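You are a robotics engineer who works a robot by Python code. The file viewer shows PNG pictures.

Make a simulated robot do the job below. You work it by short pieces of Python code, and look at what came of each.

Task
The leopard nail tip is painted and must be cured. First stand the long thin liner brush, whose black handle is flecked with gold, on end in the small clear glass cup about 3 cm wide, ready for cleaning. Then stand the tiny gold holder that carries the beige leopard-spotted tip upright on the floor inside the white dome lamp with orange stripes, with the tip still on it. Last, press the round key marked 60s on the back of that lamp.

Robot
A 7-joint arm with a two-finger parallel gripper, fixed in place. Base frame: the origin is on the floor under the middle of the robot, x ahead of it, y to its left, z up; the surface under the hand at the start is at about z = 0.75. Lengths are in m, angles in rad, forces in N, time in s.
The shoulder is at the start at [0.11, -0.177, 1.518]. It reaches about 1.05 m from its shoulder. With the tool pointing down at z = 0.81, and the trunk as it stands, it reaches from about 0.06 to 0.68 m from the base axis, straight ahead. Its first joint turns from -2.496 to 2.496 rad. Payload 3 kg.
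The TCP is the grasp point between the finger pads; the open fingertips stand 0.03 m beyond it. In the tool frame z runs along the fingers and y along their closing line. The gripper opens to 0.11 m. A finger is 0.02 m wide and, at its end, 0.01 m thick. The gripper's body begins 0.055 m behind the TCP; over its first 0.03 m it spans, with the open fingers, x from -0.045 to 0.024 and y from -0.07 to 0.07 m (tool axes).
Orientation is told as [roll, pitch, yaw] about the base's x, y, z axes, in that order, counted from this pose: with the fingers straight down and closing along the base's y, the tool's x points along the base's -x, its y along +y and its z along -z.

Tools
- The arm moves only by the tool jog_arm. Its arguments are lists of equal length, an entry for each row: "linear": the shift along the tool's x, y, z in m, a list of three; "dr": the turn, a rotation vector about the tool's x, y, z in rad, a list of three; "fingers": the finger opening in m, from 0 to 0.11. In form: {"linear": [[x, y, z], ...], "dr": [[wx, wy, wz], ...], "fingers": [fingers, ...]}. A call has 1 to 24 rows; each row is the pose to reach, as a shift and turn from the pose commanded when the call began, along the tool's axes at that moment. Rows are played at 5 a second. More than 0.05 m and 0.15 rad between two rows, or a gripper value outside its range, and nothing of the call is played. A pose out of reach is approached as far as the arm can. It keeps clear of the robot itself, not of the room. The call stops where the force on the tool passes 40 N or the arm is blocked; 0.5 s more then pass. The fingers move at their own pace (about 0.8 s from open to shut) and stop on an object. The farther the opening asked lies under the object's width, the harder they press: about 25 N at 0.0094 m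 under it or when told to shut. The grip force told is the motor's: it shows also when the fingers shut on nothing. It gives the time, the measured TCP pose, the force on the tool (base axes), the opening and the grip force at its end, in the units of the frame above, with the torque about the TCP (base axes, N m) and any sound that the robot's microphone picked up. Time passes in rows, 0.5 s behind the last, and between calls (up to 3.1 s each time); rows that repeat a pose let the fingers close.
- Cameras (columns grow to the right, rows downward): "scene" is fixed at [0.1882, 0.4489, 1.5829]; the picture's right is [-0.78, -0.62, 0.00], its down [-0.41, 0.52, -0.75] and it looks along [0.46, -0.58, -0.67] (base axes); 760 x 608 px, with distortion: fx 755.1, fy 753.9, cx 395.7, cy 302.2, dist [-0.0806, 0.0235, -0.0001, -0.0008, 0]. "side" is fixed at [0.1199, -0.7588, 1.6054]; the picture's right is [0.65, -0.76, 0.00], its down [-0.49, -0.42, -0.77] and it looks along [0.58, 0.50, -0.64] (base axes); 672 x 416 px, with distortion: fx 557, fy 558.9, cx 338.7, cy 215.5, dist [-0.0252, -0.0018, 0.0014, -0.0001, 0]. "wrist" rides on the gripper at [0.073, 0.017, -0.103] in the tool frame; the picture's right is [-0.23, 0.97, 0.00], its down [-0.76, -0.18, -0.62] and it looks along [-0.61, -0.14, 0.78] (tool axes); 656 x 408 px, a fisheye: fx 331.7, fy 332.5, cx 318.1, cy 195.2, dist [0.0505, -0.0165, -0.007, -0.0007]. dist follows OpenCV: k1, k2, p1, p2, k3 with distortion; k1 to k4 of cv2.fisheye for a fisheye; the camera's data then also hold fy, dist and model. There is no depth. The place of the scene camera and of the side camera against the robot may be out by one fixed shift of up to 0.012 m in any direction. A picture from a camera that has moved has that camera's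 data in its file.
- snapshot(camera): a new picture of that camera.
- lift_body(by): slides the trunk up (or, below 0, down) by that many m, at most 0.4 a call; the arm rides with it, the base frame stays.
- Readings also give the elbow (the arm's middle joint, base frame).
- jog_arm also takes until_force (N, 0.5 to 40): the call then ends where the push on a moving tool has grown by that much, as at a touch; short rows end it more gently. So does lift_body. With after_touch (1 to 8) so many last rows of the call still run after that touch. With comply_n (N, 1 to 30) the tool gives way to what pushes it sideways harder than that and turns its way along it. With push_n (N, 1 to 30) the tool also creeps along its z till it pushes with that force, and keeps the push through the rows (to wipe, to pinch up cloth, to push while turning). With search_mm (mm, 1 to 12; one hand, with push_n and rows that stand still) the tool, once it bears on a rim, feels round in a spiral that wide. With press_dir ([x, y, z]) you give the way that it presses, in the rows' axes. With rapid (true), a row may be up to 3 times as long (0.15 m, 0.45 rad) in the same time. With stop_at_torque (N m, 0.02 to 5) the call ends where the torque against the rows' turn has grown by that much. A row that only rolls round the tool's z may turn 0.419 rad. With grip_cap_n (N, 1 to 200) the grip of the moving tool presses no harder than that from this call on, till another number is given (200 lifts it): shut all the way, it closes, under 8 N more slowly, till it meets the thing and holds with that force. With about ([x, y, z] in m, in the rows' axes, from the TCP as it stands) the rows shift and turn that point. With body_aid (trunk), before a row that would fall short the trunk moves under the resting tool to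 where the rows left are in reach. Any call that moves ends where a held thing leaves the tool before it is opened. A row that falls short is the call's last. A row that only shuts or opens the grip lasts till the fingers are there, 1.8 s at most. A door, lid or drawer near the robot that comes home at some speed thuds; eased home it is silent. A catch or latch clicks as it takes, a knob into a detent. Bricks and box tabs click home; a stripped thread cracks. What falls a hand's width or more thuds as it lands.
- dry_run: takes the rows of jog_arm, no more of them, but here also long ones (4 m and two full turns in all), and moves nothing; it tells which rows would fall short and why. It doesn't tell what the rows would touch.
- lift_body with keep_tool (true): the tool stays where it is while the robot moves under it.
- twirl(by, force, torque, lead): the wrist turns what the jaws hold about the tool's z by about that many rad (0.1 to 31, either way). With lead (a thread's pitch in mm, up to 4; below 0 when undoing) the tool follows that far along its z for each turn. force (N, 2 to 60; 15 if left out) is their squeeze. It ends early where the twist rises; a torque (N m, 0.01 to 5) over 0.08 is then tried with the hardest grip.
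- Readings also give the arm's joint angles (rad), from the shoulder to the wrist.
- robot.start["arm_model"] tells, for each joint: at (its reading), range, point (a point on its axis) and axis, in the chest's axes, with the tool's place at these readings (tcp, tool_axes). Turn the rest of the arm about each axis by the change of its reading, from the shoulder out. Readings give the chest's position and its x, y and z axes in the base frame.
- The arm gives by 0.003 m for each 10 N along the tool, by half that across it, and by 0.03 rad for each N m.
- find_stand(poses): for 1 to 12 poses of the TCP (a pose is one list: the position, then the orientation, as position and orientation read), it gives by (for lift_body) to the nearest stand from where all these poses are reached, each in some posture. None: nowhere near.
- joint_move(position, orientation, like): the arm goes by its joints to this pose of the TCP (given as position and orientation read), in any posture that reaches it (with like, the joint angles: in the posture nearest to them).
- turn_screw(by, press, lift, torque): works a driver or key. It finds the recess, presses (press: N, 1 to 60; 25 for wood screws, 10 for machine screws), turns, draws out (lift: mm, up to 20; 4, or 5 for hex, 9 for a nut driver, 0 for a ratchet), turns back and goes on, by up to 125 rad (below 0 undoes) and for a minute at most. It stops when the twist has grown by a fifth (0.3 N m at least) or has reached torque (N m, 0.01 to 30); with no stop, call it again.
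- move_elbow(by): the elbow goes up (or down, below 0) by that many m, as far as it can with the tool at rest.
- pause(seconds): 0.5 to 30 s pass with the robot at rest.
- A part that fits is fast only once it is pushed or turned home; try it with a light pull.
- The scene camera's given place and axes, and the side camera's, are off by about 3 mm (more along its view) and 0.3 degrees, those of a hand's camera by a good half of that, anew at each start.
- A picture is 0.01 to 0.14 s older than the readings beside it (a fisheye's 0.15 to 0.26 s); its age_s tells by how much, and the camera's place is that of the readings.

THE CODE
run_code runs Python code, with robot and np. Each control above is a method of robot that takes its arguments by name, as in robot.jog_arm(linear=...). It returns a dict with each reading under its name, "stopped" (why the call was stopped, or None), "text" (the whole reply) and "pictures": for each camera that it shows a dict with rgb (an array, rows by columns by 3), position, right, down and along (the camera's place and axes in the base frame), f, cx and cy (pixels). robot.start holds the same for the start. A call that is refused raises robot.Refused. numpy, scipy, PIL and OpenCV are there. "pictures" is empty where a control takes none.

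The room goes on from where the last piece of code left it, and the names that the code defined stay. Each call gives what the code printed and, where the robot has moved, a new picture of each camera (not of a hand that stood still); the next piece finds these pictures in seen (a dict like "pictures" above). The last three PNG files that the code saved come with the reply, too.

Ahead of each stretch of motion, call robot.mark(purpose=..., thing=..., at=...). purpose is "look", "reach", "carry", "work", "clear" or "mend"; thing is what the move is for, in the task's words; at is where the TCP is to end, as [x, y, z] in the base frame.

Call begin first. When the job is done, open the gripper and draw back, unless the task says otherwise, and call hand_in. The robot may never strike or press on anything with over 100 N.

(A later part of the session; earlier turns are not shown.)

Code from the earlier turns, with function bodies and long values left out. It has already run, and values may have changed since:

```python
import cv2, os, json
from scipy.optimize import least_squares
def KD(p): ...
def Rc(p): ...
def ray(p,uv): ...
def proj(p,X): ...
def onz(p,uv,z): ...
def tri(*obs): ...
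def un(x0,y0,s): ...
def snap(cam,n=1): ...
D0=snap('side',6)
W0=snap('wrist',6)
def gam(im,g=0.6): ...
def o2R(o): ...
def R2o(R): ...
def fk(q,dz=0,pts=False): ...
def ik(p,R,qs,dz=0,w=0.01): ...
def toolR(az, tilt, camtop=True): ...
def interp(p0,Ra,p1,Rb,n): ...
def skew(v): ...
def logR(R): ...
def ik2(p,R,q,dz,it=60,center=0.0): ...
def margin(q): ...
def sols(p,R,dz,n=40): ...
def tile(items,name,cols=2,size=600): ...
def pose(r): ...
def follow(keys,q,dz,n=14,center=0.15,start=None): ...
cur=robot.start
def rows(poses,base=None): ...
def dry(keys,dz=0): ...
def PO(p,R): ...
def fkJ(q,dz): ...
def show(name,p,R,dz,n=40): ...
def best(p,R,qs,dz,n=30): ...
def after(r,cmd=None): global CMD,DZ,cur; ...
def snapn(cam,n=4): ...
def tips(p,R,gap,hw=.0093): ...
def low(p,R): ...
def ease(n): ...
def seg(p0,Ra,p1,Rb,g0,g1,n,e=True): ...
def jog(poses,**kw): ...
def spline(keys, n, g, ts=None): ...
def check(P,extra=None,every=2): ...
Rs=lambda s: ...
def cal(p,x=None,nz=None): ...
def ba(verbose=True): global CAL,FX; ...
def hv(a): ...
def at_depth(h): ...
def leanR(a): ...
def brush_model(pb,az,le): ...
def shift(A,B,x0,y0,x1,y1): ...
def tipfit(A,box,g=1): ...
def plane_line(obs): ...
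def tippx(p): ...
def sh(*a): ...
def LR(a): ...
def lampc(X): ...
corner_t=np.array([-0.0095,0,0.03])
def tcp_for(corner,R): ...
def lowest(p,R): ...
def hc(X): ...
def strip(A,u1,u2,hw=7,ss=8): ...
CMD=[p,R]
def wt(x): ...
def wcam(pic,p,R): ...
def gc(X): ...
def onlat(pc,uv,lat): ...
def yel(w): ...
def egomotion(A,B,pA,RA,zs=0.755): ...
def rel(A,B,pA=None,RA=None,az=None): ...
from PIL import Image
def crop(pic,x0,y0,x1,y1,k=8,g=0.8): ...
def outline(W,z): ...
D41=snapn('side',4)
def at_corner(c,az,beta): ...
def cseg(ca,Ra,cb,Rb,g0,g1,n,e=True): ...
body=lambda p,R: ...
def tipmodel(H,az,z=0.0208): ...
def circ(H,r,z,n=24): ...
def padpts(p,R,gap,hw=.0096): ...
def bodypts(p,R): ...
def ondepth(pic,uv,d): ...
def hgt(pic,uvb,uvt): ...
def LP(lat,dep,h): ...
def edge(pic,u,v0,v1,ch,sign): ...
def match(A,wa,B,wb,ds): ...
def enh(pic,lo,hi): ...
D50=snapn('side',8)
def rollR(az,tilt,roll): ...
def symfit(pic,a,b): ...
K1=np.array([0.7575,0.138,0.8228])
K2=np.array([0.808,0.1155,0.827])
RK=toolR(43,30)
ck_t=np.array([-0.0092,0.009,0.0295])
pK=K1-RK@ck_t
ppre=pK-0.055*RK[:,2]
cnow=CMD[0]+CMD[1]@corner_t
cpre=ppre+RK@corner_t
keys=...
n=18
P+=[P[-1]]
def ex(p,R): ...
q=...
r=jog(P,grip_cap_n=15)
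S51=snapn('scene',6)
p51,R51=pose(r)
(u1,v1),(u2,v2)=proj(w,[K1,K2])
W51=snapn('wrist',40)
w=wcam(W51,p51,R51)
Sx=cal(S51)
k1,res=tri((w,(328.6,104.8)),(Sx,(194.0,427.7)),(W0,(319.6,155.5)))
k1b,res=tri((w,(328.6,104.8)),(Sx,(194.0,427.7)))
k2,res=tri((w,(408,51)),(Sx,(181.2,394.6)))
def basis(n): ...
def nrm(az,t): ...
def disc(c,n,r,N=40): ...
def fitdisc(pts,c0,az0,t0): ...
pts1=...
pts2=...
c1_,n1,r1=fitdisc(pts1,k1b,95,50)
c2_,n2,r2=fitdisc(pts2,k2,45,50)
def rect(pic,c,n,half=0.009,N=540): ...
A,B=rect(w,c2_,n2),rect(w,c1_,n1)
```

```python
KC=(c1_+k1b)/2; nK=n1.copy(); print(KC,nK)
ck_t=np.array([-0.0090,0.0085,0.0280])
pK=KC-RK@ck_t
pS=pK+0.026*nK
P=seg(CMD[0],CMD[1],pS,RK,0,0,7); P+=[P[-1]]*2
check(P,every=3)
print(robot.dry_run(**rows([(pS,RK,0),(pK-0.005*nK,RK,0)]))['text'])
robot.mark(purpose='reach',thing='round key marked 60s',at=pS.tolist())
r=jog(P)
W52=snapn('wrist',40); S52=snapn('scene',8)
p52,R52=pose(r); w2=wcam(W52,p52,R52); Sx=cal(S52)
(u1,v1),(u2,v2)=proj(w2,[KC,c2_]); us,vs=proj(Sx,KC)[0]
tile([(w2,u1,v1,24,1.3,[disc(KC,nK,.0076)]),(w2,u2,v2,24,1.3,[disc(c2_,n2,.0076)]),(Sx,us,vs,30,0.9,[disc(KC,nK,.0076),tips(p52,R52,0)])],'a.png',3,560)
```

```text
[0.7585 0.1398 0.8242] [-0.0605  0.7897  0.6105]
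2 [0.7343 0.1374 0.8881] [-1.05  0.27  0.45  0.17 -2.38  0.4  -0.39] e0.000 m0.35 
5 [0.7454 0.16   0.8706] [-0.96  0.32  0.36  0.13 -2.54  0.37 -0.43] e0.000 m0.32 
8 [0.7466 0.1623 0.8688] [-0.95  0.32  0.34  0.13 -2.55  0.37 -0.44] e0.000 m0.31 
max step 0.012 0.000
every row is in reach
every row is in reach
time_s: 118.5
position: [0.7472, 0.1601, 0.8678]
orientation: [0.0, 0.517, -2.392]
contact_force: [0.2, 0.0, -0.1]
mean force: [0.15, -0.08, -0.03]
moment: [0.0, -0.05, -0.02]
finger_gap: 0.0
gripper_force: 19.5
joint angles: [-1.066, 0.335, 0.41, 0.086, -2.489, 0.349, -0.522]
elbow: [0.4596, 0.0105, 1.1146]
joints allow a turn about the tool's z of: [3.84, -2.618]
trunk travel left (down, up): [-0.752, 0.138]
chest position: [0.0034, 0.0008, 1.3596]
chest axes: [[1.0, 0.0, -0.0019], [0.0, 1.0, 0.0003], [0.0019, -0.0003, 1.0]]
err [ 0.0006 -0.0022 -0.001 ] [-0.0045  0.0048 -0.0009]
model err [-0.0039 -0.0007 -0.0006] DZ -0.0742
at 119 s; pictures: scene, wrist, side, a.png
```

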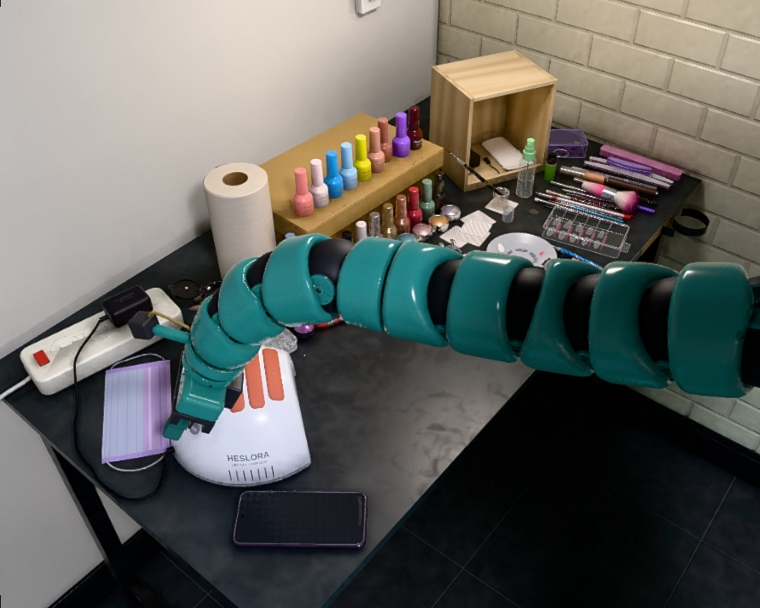

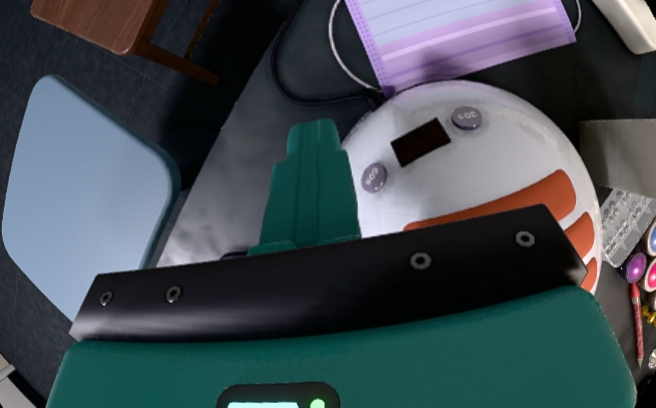

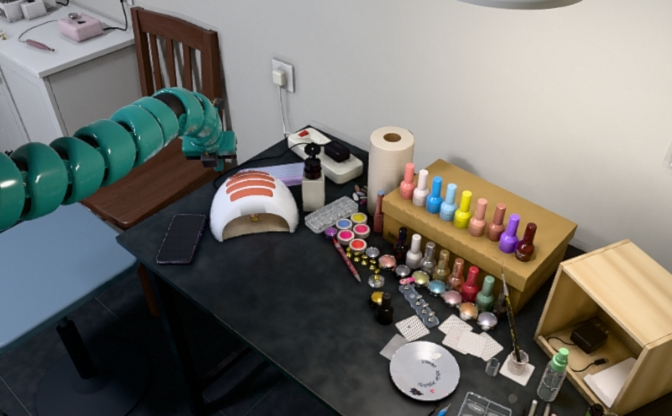

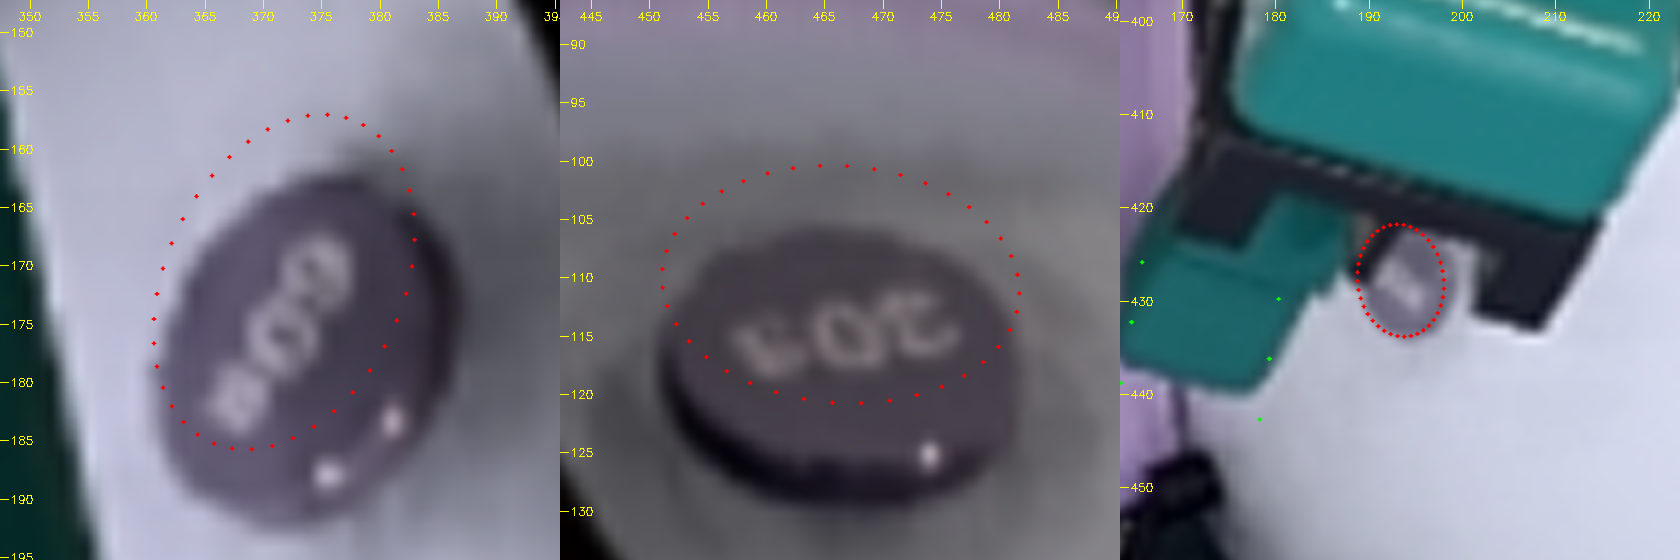

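```python
KC2,res=tri((w2,(372.4,176.4)),(Sx,(193.8,427.8))); print(KC2,res,KC2-KC)
kt=R52.T@(KC2-p52); print('key in tool frame',kt,' from corner along n %.4f'%((p52+R52@ck_t-KC2)@nK))
d=R52@(kt-ck_t)                     # way from the corner to the key's face
pT=CMD[0]+d; print(d,pT)
dn=nrm(94,44)
P=[(CMD[0]+(pT+0.005*dn-CMD[0])*s,RK,0) for s in (.15,.42,.70,.90,1.0)]
P+=[(pT+(0.005-0.0006*(i+1))*dn,RK,0) for i in range(16)]
pe=P[-1][0]
P+=[(pe+s*nK,RK,0) for s in (0.004,0.012,0.022)]
print(len(P),robot.dry_run(**rows(P))['text'])
robot.mark(purpose='work',thing='round key marked 60s',at=pT.tolist())
r=jog(P,until_force=3.5,after_touch=3)
W53=snapn('wrist',8); S53=snapn('scene',4); D53=snapn('side',4)
p53,R53=pose(r); print('corner off key',(p53+R53@ck_t-KC2)@nK)
Image.fromarray(W53['rgb']).resize((1640,1020),Image.BICUBIC).save('b.png')
tile([(D50,255,210,50,0.8),(D53,255,210,50,0.8)],'a.png',2,700)
```

```text
[0.7569 0.139  0.8253] [0.0009 0.0009] [-0.0015 -0.0008  0.0011]
key in tool frame [-0.0273  0.0221  0.0334]  from corner along n 0.0234
[-0.0005 -0.019  -0.0137] [0.7461 0.1433 0.8551]
24 every row is in reach
time_s: 124.0
position: [0.7453, 0.1596, 0.8653]
orientation: [0.0, 0.518, -2.39]
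contact_force: [-0.1, 0.1, 0.3]
moment: [0.01, 0.03, 0.03]
finger_gap: 0.0
gripper_force: 19.5
joint angles: [-1.07, 0.328, 0.414, 0.091, -2.477, 0.351, -0.511]
elbow: [0.4552, 0.0086, 1.1143]
joints allow a turn about the tool's z of: [3.84, -2.618]
a touch in row 20; it went on from row 22
trunk travel left (down, up): [-0.752, 0.138]
chest position: [0.0034, 0.0009, 1.3597]
chest axes: [[1.0, -0.0001, -0.0019], [0.0001, 1.0, 0.0002], [0.0019, -0.0002, 1.0]]
heard: click
err [0.0003 0.0022 0.0001] [-0.0038  0.0041  0.0011]
model err [-0.004  -0.003  -0.0009] DZ -0.0741
corner off key 0.021601385962206877
at 124 s; pictures: scene, wrist, side, b.png, a.png
```

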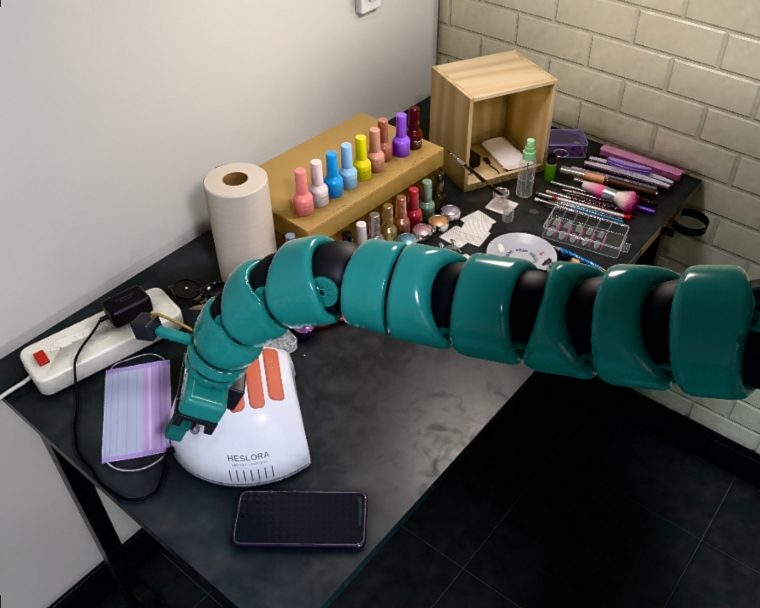

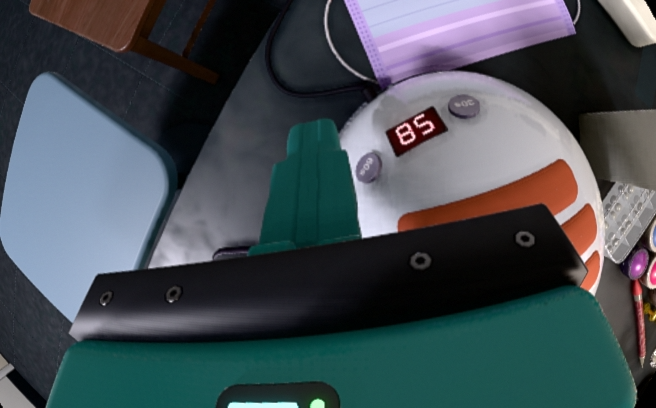

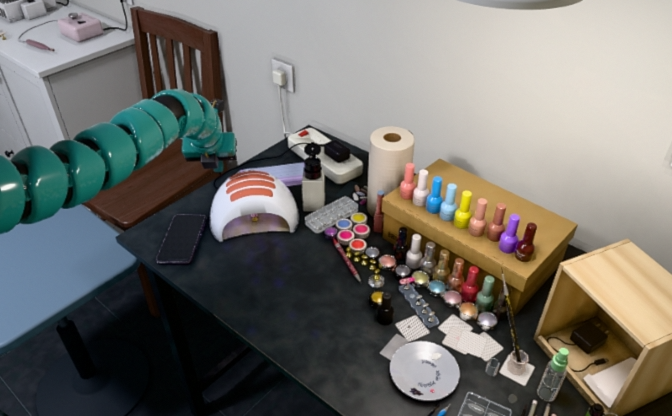

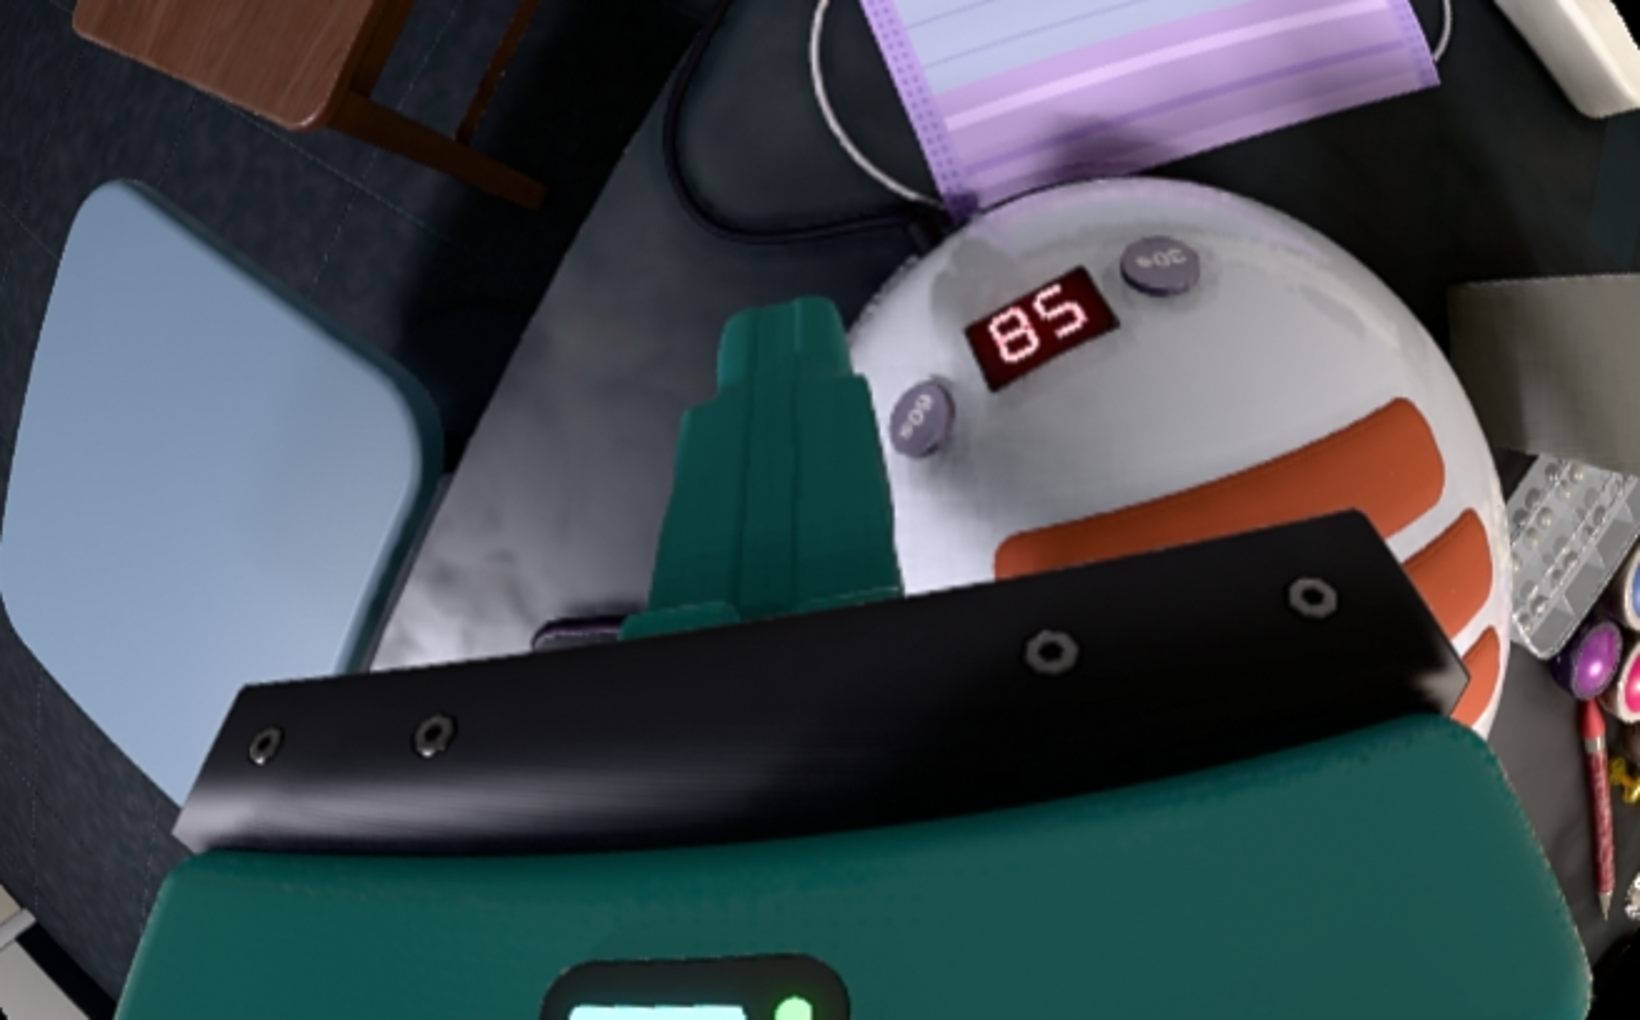

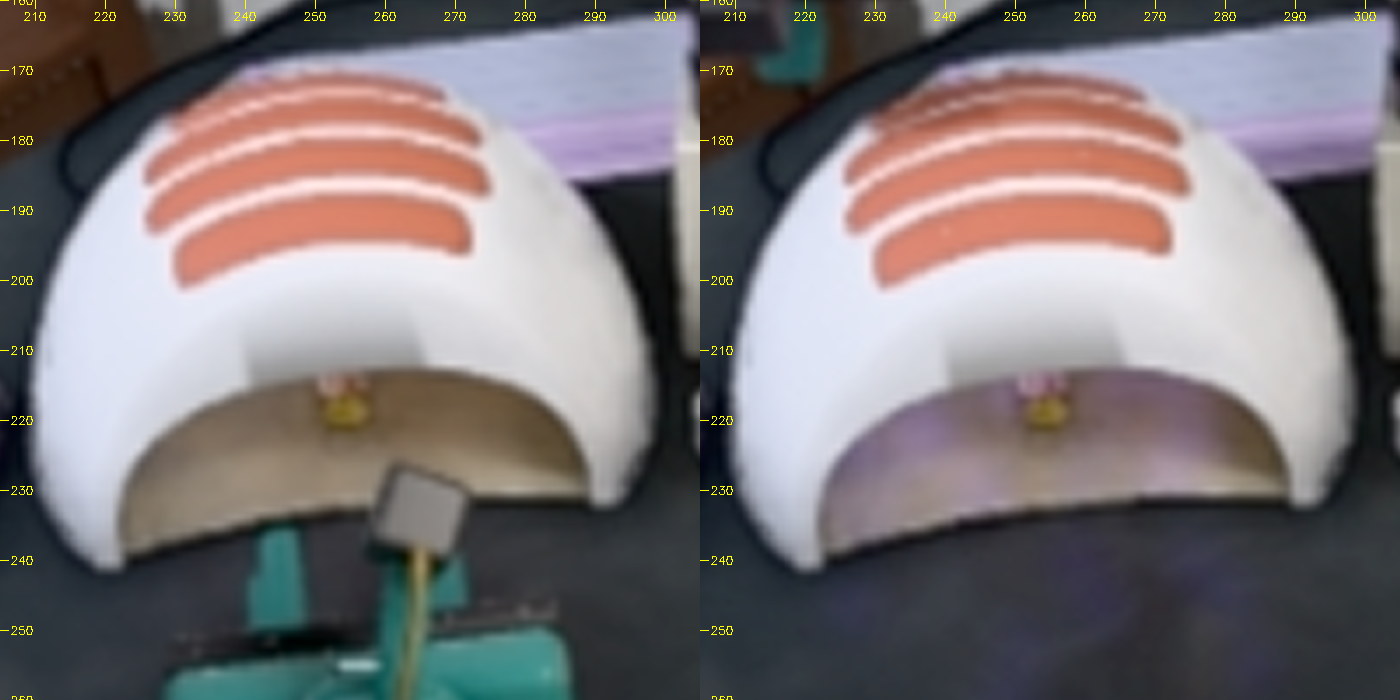

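```python
pA,RA=CMD
pB=pA+np.array([-0.085,-0.025,0.125])
keys=[(pA,RA),(pA+np.array([-0.015,0.0,0.055]),RA),(pB,RA)]
n=10
P=[(p,R,g) for p,R,g in spline(keys,n,[0,0,0,0.01,0.03,0.05,0.07,0.08,0.08,0.08])]
check(P,every=3)
robot.mark(purpose='clear',thing='round key marked 60s',at=pB.tolist())
r=jog(P)
S54=snapn('scene',8); D54=snapn('side',8); W54=snapn('wrist',4)
cup=np.array([0.79,-0.58,0.81])
u,v=proj(cal(D54),cup)[0]; us,vs=proj(cal(S54),cup)[0]
tile([(D54,255,215,30,0.8),(D41,u,v,65,0.8),(D54,u,v,65,0.8)],'a.png',3,560)
df=np.abs(cv2.GaussianBlur(D54['rgb'].astype('float32'),(0,0),1)-cv2.GaussianBlur(D0['rgb'].astype('float32'),(0,0),1)).max(2)
Image.fromarray(np.clip(df*4,0,255).astype('uint8')).resize((1344,832)).save('b.png')
Image.fromarray(gam(D54['rgb'],0.8)).resize((1680,1040),Image.BICUBIC).save('c.png')
```

```text
2 [0.7377 0.1574 0.8999] [-1.15  0.32  0.48  0.11 -2.42  0.39 -0.47] e0.000 m0.29 
5 [0.7065 0.1515 0.9551] [-1.29  0.24  0.62  0.19 -2.18  0.45 -0.26] e0.000 m0.01 
8 [0.6636 0.134  0.9883] [-1.03  0.18  0.62  0.34 -2.05  0.51  0.06] e0.000 m0.02 
9 [0.66   0.1324 0.9902] [-1.    0.18  0.61  0.35 -2.05  0.51  0.08] e0.000 m0.04 
max step 0.024 0.000
every row is in reach
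time_s: 126.9
position: [0.6591, 0.1341, 0.99]
orientation: [0.001, 0.519, -2.398]
contact_force: [-0.1, -0.5, -0.3]
moment: [0.04, -0.06, 0.01]
finger_gap: 0.08
gripper_force: 0.0
joint angles: [-0.929, 0.195, 0.572, 0.382, -2.091, 0.541, 0.113]
elbow: [0.4382, -0.1036, 1.1228]
joints allow a turn about the tool's z of: [2.967, -2.967]
trunk travel left (down, up): [-0.752, 0.138]
chest position: [0.0024, -0.0004, 1.3445]
chest axes: [[1.0, -0.0001, -0.0017], [0.0001, 1.0, 0.0007], [0.0017, -0.0007, 1.0]]
err [-0.0009  0.0017 -0.0002] [-0.0038  0.0028 -0.0074]
model err [-0.0047 -0.0013 -0.0019] DZ -0.0893
at 127 s; pictures: scene, wrist, side, a.png, b.png, c.png
```

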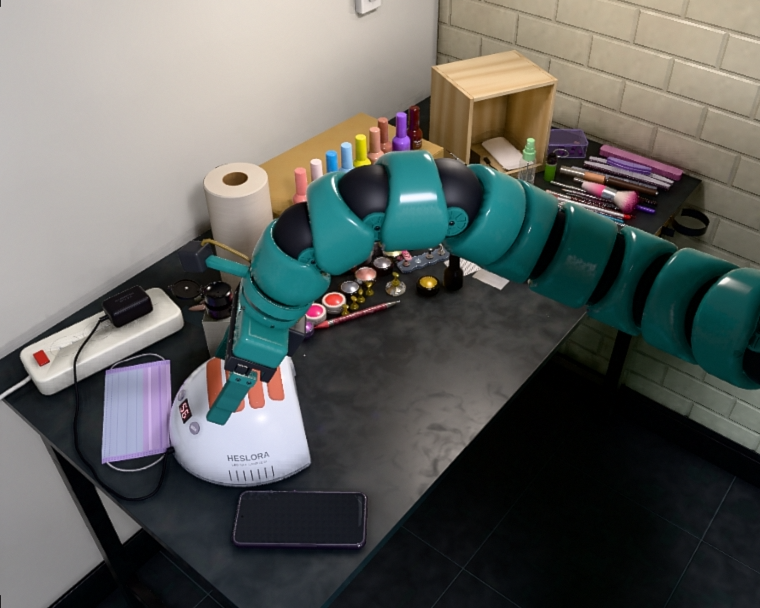

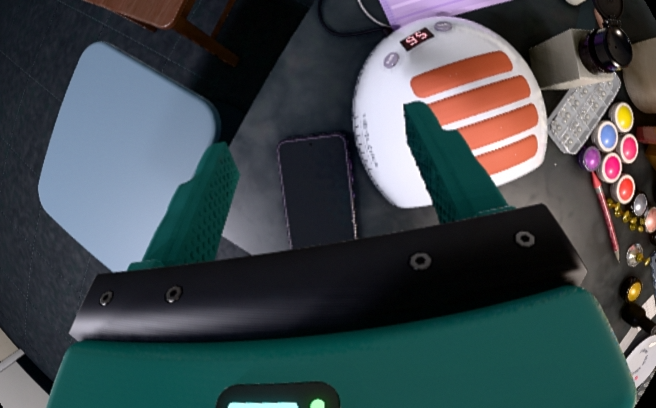

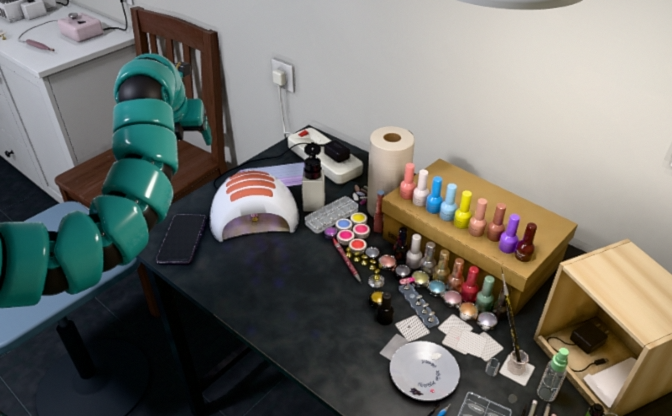

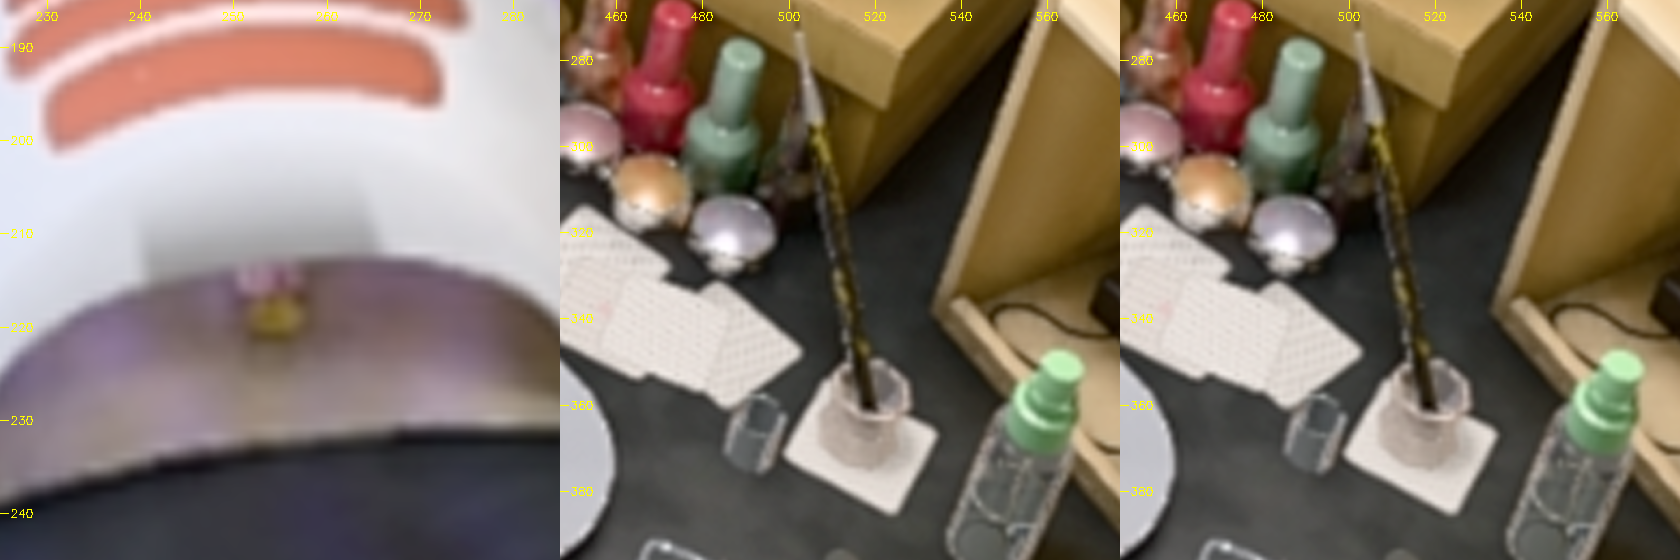

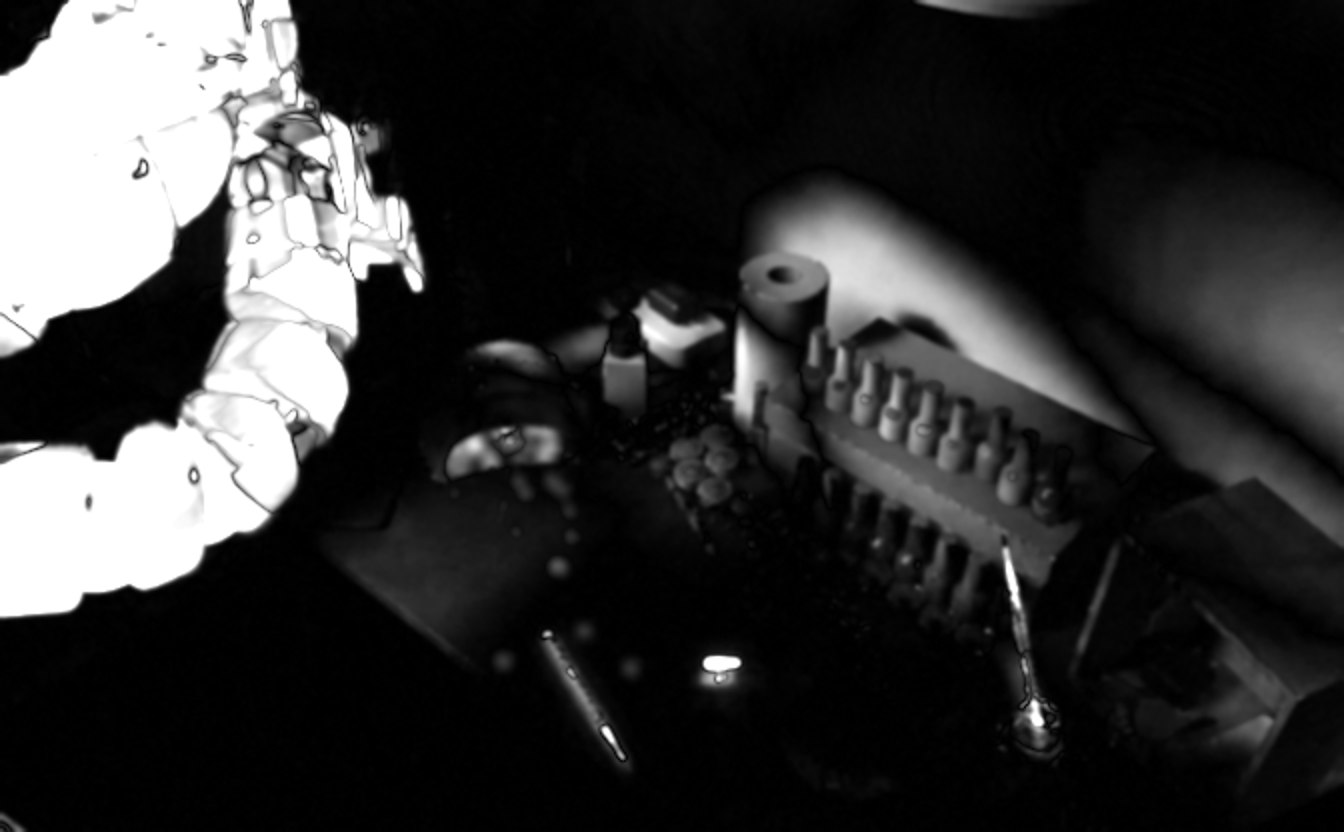

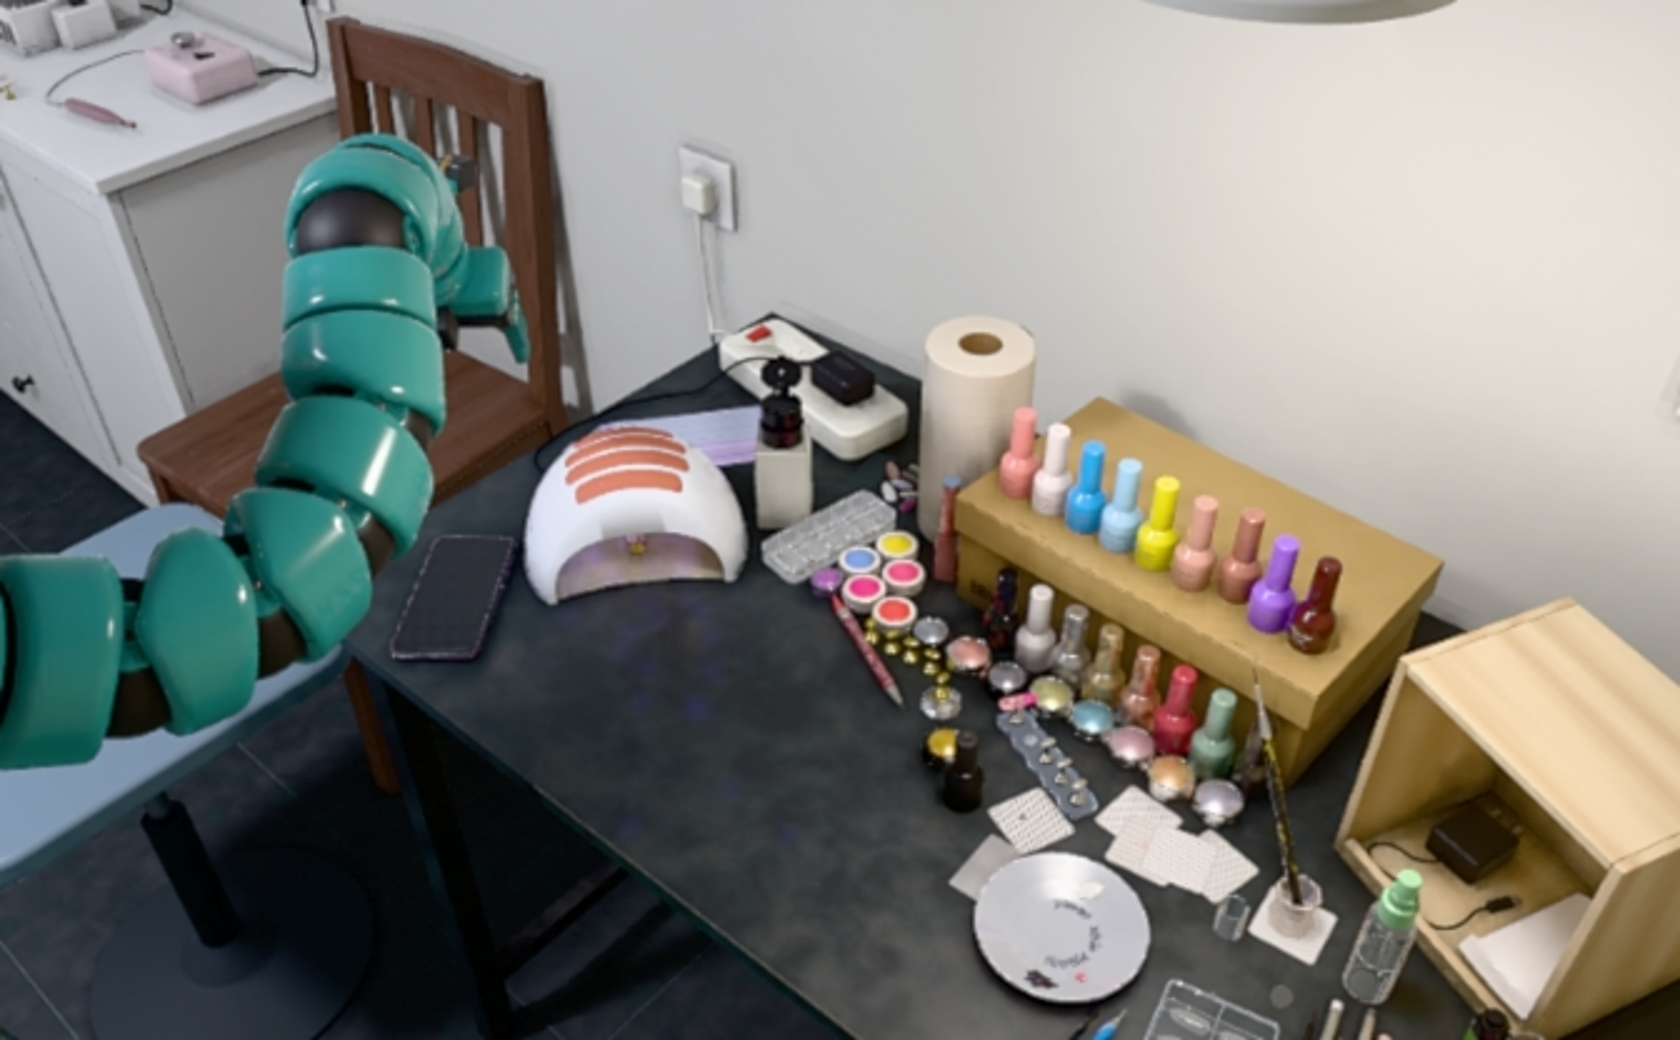

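Request:
hand_in()

```text
Handed in.
```

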